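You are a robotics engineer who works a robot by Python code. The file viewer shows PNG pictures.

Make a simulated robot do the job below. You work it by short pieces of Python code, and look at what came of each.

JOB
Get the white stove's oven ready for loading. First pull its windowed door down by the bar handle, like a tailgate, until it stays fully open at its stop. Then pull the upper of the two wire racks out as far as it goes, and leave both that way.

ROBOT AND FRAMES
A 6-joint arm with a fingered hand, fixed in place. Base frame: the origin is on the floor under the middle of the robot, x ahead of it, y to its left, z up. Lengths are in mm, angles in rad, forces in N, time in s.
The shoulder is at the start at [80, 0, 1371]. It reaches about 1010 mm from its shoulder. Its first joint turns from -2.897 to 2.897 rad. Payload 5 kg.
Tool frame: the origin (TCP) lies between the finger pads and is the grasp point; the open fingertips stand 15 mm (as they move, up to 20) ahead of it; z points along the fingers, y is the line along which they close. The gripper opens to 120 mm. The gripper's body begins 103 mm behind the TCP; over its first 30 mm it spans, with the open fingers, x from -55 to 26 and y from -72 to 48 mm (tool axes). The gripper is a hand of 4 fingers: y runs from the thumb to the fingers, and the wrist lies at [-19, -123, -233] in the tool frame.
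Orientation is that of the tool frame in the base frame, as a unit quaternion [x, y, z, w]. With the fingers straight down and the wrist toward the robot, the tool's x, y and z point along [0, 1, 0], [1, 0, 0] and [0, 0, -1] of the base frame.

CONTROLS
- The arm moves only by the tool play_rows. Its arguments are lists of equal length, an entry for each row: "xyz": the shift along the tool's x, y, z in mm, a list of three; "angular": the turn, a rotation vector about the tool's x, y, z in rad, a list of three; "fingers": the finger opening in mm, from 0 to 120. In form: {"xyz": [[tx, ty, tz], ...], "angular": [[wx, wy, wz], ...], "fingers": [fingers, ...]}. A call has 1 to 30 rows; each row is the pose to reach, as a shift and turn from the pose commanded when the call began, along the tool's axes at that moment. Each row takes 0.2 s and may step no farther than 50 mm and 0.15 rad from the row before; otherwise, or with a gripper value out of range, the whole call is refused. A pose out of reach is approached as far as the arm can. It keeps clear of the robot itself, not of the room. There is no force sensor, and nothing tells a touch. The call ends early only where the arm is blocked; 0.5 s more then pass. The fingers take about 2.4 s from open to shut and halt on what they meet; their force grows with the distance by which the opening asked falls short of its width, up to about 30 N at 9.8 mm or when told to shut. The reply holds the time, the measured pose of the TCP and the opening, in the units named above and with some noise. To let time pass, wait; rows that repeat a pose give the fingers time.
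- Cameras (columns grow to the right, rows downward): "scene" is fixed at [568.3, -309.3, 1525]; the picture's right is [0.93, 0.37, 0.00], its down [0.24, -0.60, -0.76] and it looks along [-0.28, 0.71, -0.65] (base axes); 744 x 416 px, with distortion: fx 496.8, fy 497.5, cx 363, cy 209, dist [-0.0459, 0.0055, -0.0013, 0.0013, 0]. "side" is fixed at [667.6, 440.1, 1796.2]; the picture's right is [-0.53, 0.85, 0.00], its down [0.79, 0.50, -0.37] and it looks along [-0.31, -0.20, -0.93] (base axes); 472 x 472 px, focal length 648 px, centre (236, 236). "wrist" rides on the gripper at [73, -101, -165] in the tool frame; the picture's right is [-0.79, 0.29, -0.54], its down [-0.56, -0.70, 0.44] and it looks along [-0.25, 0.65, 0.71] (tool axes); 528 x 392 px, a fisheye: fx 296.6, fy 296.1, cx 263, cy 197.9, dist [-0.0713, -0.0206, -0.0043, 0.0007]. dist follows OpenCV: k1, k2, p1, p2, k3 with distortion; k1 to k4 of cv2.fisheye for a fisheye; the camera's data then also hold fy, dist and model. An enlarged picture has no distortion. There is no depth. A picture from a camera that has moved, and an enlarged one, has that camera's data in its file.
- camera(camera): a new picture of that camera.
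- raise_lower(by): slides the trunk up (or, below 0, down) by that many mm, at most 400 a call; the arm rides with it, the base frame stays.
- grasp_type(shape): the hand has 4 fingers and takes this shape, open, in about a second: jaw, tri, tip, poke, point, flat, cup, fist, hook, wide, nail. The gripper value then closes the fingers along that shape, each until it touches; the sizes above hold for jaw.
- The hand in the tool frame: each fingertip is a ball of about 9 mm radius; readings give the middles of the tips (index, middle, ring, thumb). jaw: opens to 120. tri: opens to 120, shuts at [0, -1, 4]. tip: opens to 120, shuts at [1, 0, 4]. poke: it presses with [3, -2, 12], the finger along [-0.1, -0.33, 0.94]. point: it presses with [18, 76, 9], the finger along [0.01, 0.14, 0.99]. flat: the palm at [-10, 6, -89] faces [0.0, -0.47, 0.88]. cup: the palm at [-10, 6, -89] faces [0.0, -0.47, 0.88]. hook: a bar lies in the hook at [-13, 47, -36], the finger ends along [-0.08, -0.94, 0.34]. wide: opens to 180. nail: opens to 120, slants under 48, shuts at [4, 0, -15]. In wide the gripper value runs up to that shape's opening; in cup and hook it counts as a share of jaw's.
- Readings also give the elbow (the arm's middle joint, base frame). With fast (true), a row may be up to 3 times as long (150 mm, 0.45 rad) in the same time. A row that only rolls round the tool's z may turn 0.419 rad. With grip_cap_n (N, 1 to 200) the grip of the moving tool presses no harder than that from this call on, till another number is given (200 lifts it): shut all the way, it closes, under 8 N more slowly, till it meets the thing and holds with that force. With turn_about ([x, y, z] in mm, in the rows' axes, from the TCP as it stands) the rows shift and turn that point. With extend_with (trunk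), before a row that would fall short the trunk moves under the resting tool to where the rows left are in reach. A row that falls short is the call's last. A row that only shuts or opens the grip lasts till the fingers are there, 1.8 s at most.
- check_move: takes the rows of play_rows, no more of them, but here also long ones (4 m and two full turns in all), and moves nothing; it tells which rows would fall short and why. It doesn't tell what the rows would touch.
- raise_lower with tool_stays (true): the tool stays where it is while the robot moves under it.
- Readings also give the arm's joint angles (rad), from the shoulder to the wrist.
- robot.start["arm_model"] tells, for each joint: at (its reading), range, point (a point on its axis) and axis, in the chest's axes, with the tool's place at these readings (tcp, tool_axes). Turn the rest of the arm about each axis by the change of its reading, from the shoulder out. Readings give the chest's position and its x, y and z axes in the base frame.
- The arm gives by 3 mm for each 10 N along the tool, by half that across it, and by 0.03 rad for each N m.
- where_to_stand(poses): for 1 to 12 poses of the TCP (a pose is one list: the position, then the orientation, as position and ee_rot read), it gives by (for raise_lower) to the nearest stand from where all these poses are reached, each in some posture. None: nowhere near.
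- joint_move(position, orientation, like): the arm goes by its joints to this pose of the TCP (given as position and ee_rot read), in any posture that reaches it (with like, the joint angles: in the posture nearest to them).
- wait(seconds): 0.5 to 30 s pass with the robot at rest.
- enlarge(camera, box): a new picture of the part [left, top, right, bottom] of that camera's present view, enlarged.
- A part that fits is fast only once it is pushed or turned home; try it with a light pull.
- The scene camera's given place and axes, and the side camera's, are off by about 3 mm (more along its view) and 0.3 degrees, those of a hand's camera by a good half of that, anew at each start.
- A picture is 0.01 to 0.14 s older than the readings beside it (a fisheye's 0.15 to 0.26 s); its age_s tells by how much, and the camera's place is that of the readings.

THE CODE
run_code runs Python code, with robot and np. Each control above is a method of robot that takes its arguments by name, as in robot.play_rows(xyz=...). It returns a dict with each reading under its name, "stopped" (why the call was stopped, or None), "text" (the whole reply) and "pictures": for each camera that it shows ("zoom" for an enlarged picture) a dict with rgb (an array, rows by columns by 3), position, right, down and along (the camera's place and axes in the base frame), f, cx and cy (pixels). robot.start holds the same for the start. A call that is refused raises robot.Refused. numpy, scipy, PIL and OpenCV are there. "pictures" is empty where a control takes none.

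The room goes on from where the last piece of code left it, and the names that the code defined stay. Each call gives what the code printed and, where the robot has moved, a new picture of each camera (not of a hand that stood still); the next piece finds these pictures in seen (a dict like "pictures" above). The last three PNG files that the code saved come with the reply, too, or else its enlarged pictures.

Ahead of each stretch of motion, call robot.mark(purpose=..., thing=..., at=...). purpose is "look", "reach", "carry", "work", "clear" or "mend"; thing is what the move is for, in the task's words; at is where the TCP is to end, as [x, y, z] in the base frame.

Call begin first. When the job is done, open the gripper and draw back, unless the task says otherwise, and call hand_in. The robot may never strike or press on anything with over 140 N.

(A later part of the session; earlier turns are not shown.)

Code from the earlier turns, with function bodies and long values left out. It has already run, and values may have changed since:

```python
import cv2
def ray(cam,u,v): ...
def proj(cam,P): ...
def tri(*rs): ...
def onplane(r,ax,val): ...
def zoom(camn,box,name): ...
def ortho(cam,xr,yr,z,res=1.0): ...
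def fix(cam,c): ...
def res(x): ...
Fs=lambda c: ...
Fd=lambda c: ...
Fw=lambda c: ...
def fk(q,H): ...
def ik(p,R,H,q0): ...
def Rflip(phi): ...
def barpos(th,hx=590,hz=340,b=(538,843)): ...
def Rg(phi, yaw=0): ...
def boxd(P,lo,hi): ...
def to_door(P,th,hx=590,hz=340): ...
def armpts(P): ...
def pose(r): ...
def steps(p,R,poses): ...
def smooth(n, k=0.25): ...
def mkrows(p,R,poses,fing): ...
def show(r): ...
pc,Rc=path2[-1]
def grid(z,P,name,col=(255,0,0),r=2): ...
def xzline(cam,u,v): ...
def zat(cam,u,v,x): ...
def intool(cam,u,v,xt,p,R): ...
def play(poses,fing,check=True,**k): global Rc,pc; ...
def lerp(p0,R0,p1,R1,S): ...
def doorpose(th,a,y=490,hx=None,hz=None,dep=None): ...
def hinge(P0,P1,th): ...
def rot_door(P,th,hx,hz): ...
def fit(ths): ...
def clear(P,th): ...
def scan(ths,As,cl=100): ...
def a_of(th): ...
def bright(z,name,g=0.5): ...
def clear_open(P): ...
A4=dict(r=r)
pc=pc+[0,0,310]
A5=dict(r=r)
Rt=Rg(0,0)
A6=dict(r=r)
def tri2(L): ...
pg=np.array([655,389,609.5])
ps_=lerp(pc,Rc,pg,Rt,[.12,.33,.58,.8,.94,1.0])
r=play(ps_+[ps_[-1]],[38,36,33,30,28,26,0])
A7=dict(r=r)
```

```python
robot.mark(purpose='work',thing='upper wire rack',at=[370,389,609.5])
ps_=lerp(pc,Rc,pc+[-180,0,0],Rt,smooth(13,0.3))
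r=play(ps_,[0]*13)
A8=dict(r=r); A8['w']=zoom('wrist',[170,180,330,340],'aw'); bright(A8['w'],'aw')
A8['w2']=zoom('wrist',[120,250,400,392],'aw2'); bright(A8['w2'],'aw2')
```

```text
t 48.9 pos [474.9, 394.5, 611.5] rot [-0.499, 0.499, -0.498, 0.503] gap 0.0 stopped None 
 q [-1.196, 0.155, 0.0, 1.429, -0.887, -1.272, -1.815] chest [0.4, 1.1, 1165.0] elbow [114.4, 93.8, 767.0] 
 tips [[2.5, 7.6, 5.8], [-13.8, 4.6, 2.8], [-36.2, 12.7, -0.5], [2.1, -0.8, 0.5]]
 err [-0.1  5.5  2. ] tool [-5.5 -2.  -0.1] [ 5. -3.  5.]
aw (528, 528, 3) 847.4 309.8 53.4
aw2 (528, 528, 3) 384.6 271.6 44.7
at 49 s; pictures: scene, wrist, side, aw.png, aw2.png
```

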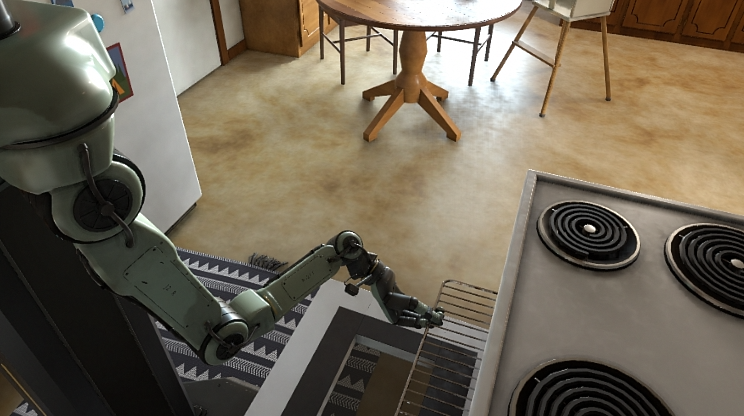

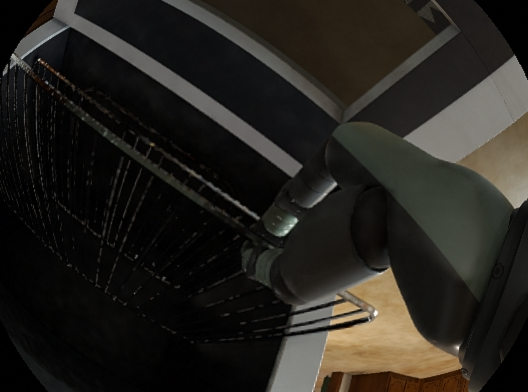

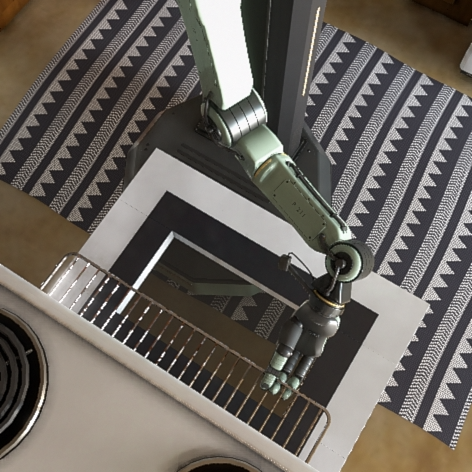

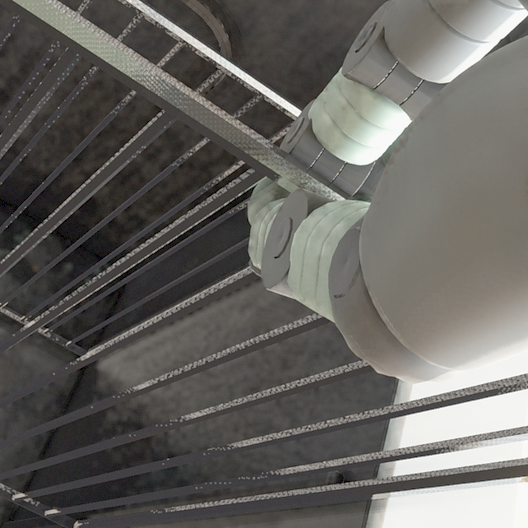

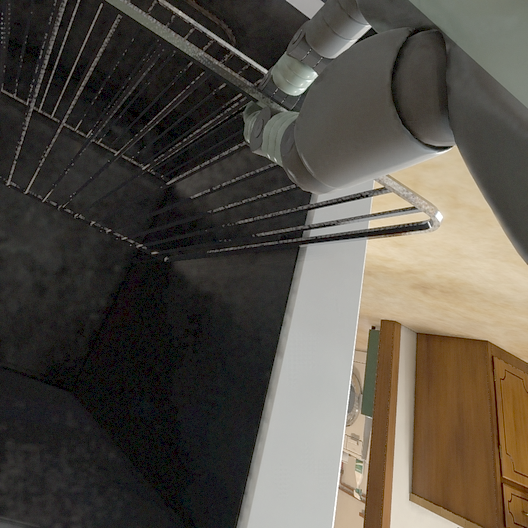

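```python
print(robot.check_move(**mkrows(pc,Rc,[(np.array([x,393,611.]),Rt) for x in range(450,249,-25)],[0]*9))['text'])
for x1 in (435,408,383,358,333,308):
    ps_=lerp(pc,Rc,np.array([x1,393,611.]),Rt,[.3,.72,1.0])
    r=play(ps_,[0]*3); pm,Rm=pose(r); print('==',x1,pm-pc)
    if r['stopped'] or pm[0]-pc[0]>3.5: break
```

```text
every row is in reach
fingertips at the last pose, as now bent (base frame): [[254.0, 390.0, 603.0], [252.0, 407.0, 606.0], [249.0, 429.0, 599.0], [250.0, 391.0, 612.0]]
t 49.9 pos [435.4, 394.1, 612.1] rot [-0.501, 0.498, -0.5, 0.501] gap 0.0 stopped None 
 q [-1.283, 0.126, 0.0, 1.466, -0.902, -1.354, -1.766] chest [0.3, 0.7, 1164.9] elbow [106.4, 87.4, 763.5] 
 tips [[2.5, 7.6, 5.8], [-13.8, 4.6, 2.8], [-36.2, 12.7, -0.5], [2.1, -0.8, 0.5]]
 err [0.4 1.1 1.1] tool [-1.1 -1.1  0.4] [-2. -2.  4.]
== 435 [0.4 1.1 1.1]
t 50.8 pos [408.3, 393.8, 611.7] rot [-0.501, 0.499, -0.5, 0.501] gap 0.0 stopped None 
 q [-1.346, 0.108, 0.0, 1.489, -0.911, -1.405, -1.731] chest [0.4, 0.8, 1165.0] elbow [99.0, 80.4, 761.5] 
 tips [[2.5, 7.6, 5.8], [-13.8, 4.6, 2.8], [-36.2, 12.7, -0.5], [2.1, -0.8, 0.5]]
 err [0.3 0.8 0.7] tool [-0.8 -0.7  0.3] [-1. -1.  3.]
== 408 [0.3 0.8 0.7]
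t 51.9 pos [387.0, 394.4, 611.9] rot [0.499, -0.499, 0.501, -0.501] gap 0.0 stopped None 
 q [-1.395, 0.099, 0.0, 1.499, -0.92, -1.447, -1.7] chest [1.0, 1.0, 1165.2] elbow [93.0, 77.8, 758.7] 
 tips [[2.5, 7.6, 5.8], [-14.1, 5.6, 4.3], [-36.4, 13.4, -0.3], [2.1, -0.8, 0.5]]
 err [4.  1.4 0.9] tool [-1.4 -0.9  4. ] [-0. -4.  0.]
== 383 [4.  1.4 0.9]
at 52 s; pictures: scene, wrist, side
```

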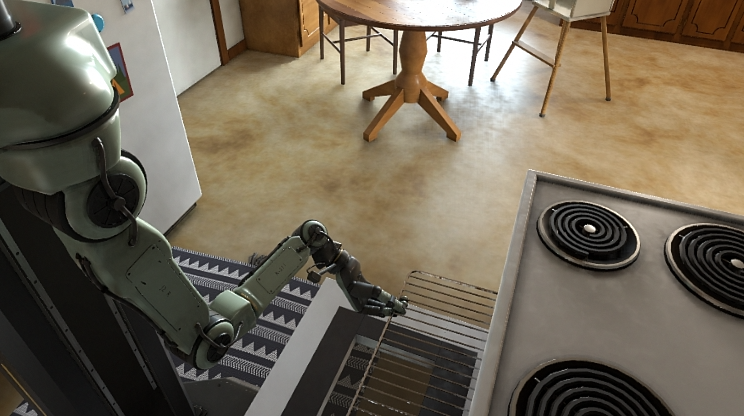

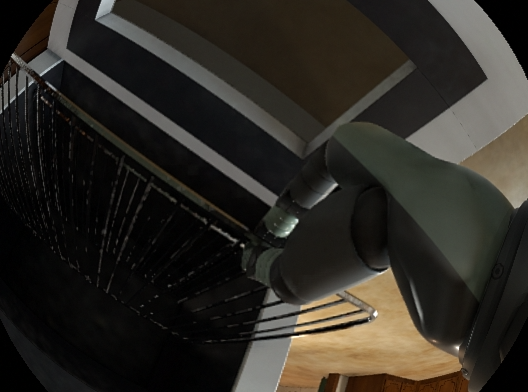

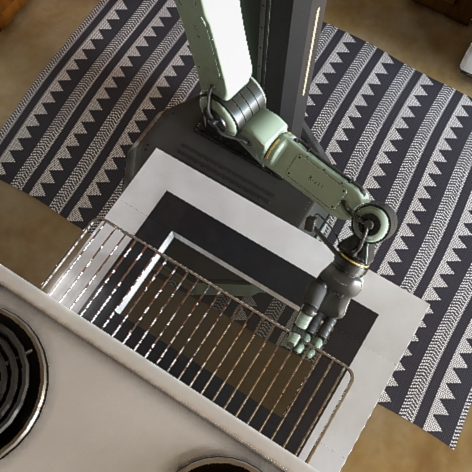

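```python
k0=zoom('side',[310,340,380,410],'k0')
r=play(lerp(pc,Rc,pc+[-6,0,0],Rt,[.6,1.0]),[0,0])
k1=zoom('side',[310,340,380,410],'k1')
def shift(a,b,box):
    g=lambda z:cv2.cvtColor(z['rgb'],cv2.COLOR_RGB2GRAY).astype(np.float32)
    l,t,r_,b_=box; m=cv2.matchTemplate(g(b),g(a)[t:b_,l:r_],cv2.TM_CCOEFF_NORMED); _,v,_,loc=cv2.minMaxLoc(m); return loc[0]-l,loc[1]-t,round(v,2)
print(shift(k0,k1,(200,150,320,300)))
```

```text
k0 (472, 472, 3) 4372.1 -499.0 -701.3
t 52.7 pos [386.0, 394.7, 611.8] rot [-0.498, 0.499, -0.5, 0.502] gap 0.0 stopped None 
 q [-1.4, 0.098, 0.0, 1.501, -0.922, -1.449, -1.691] chest [2.7, 1.6, 1164.0] elbow [94.9, 78.4, 760.6] 
 tips [[8.6, 8.6, 4.4], [-14.6, 4.2, 2.6], [-36.4, 13.4, -0.3], [2.7, -1.1, 1.0]]
 err [9.  1.7 0.8] tool [-1.7 -0.8  9. ] [ 3. -5.  1.]
k1 (472, 472, 3) 4372.1 -499.0 -701.3
(0, 0, 1.0)
at 53 s; pictures: scene, wrist, side, k0.png, k1.png
```

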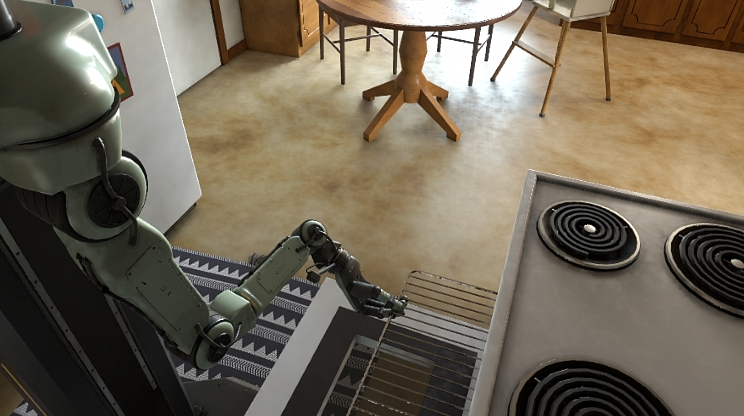

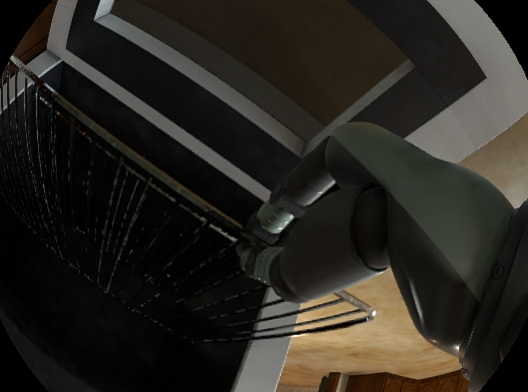

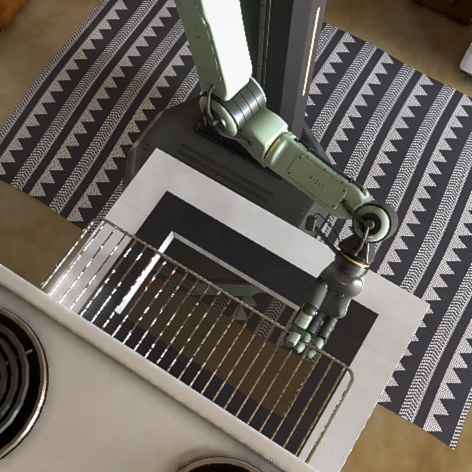

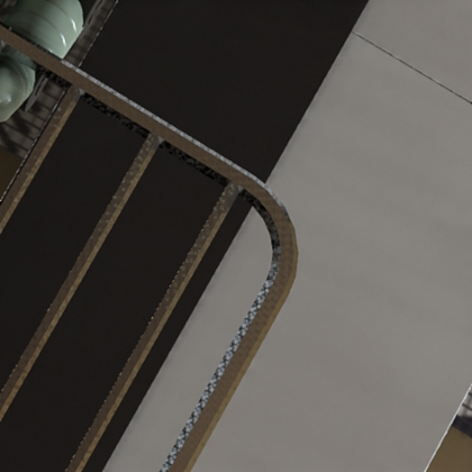

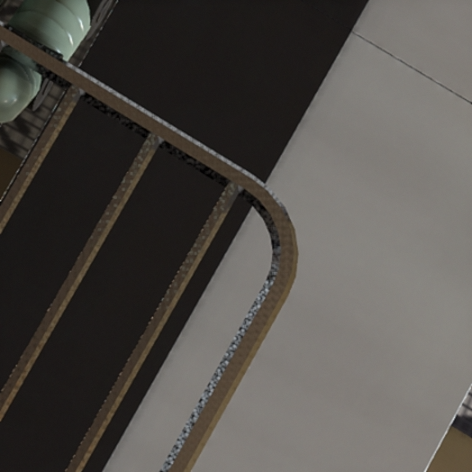

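```python
pe=np.array([255,455,670.])
robot.mark(purpose='clear',thing='upper wire rack',at=pe.tolist())
W=[(384,394,611),(384,394,611),(378,394,611),(365,394,611),(347,396,612),(326,403,617),(305,414,627),(286,427,640),(271,440,653),(261,449,663),(256,454,669),(255,455,670)]
fing=[6,42,48,55,63,72,81,90,99,108,115,120]
ps_=[(np.array(w,float),Rt) for w in W]
ck=robot.check_move(**mkrows(pc,Rc,ps_,fing))['text']; print(ck)
if ck.startswith('every'):
    r=play(ps_,fing)
    k2=zoom('side',[310,340,380,410],'k2'); print('rack shift px',shift(k1,k2,(200,150,320,300)))
    k3=zoom('scene',[250,255,370,345],'k3')
    k4=zoom('wrist',[0,30,260,392],'k4'); bright(k4,'k4')
```

```text
every row is in reach
fingertips at the last pose, as now bent (base frame): [[259.0, 446.0, 662.0], [257.0, 469.0, 666.0], [254.0, 491.0, 657.0], [255.0, 452.0, 671.0]]
t 56.8 pos [254.3, 455.2, 671.0] rot [-0.499, 0.501, -0.5, 0.501] gap 97.0 stopped None 
 q [-1.695, 0.246, 0.0, 1.48, -0.941, -1.761, -1.62] chest [-0.0, -0.6, 1164.0] elbow [63.9, 135.3, 774.2] 
 tips [[8.3, 56.4, 4.7], [-14.0, 56.9, 4.8], [-35.3, 58.0, 1.7], [0.0, -58.8, 4.2]]
 err [-0.7  0.2  1. ] tool [-0.2 -1.  -0.7] [ 3. -1. -1.]
k2 (472, 472, 3) 4372.1 -499.0 -701.3
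rack shift px (0, 0, 1.0)
k3 (417, 744, 3) 2277.5 616.9 -210.7
k4 (528, 528, 3) 123.1 263.8 263.8
at 57 s; pictures: scene, wrist, side, k2.png, k3.png, k4.png
```

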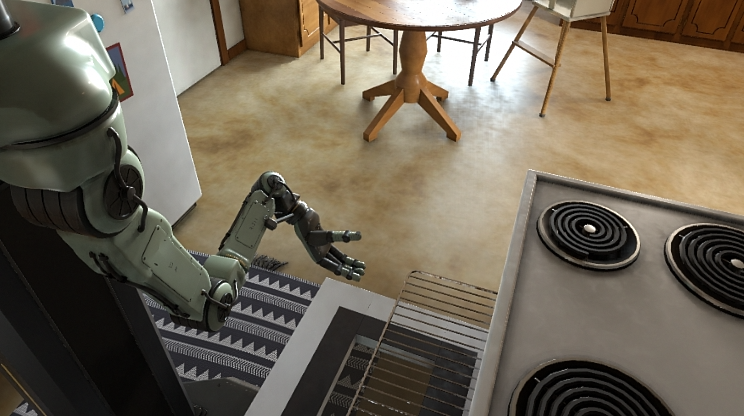

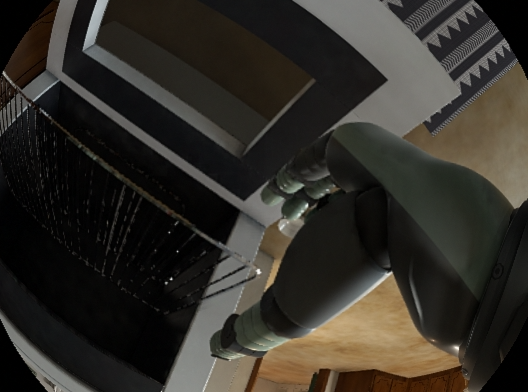

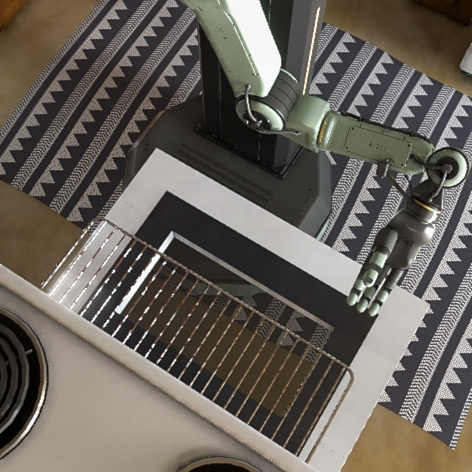

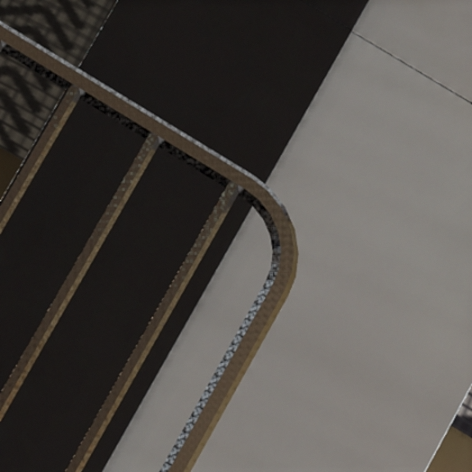

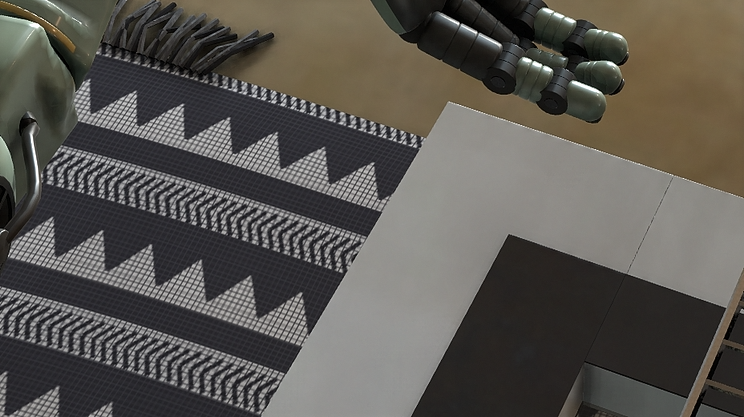

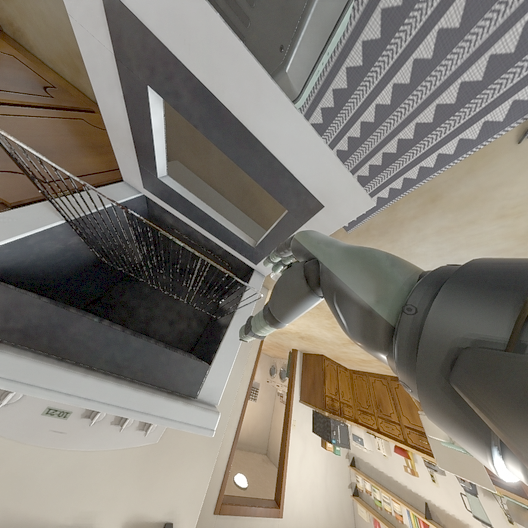

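Request:
hand_in()

```text
Handed in.
```

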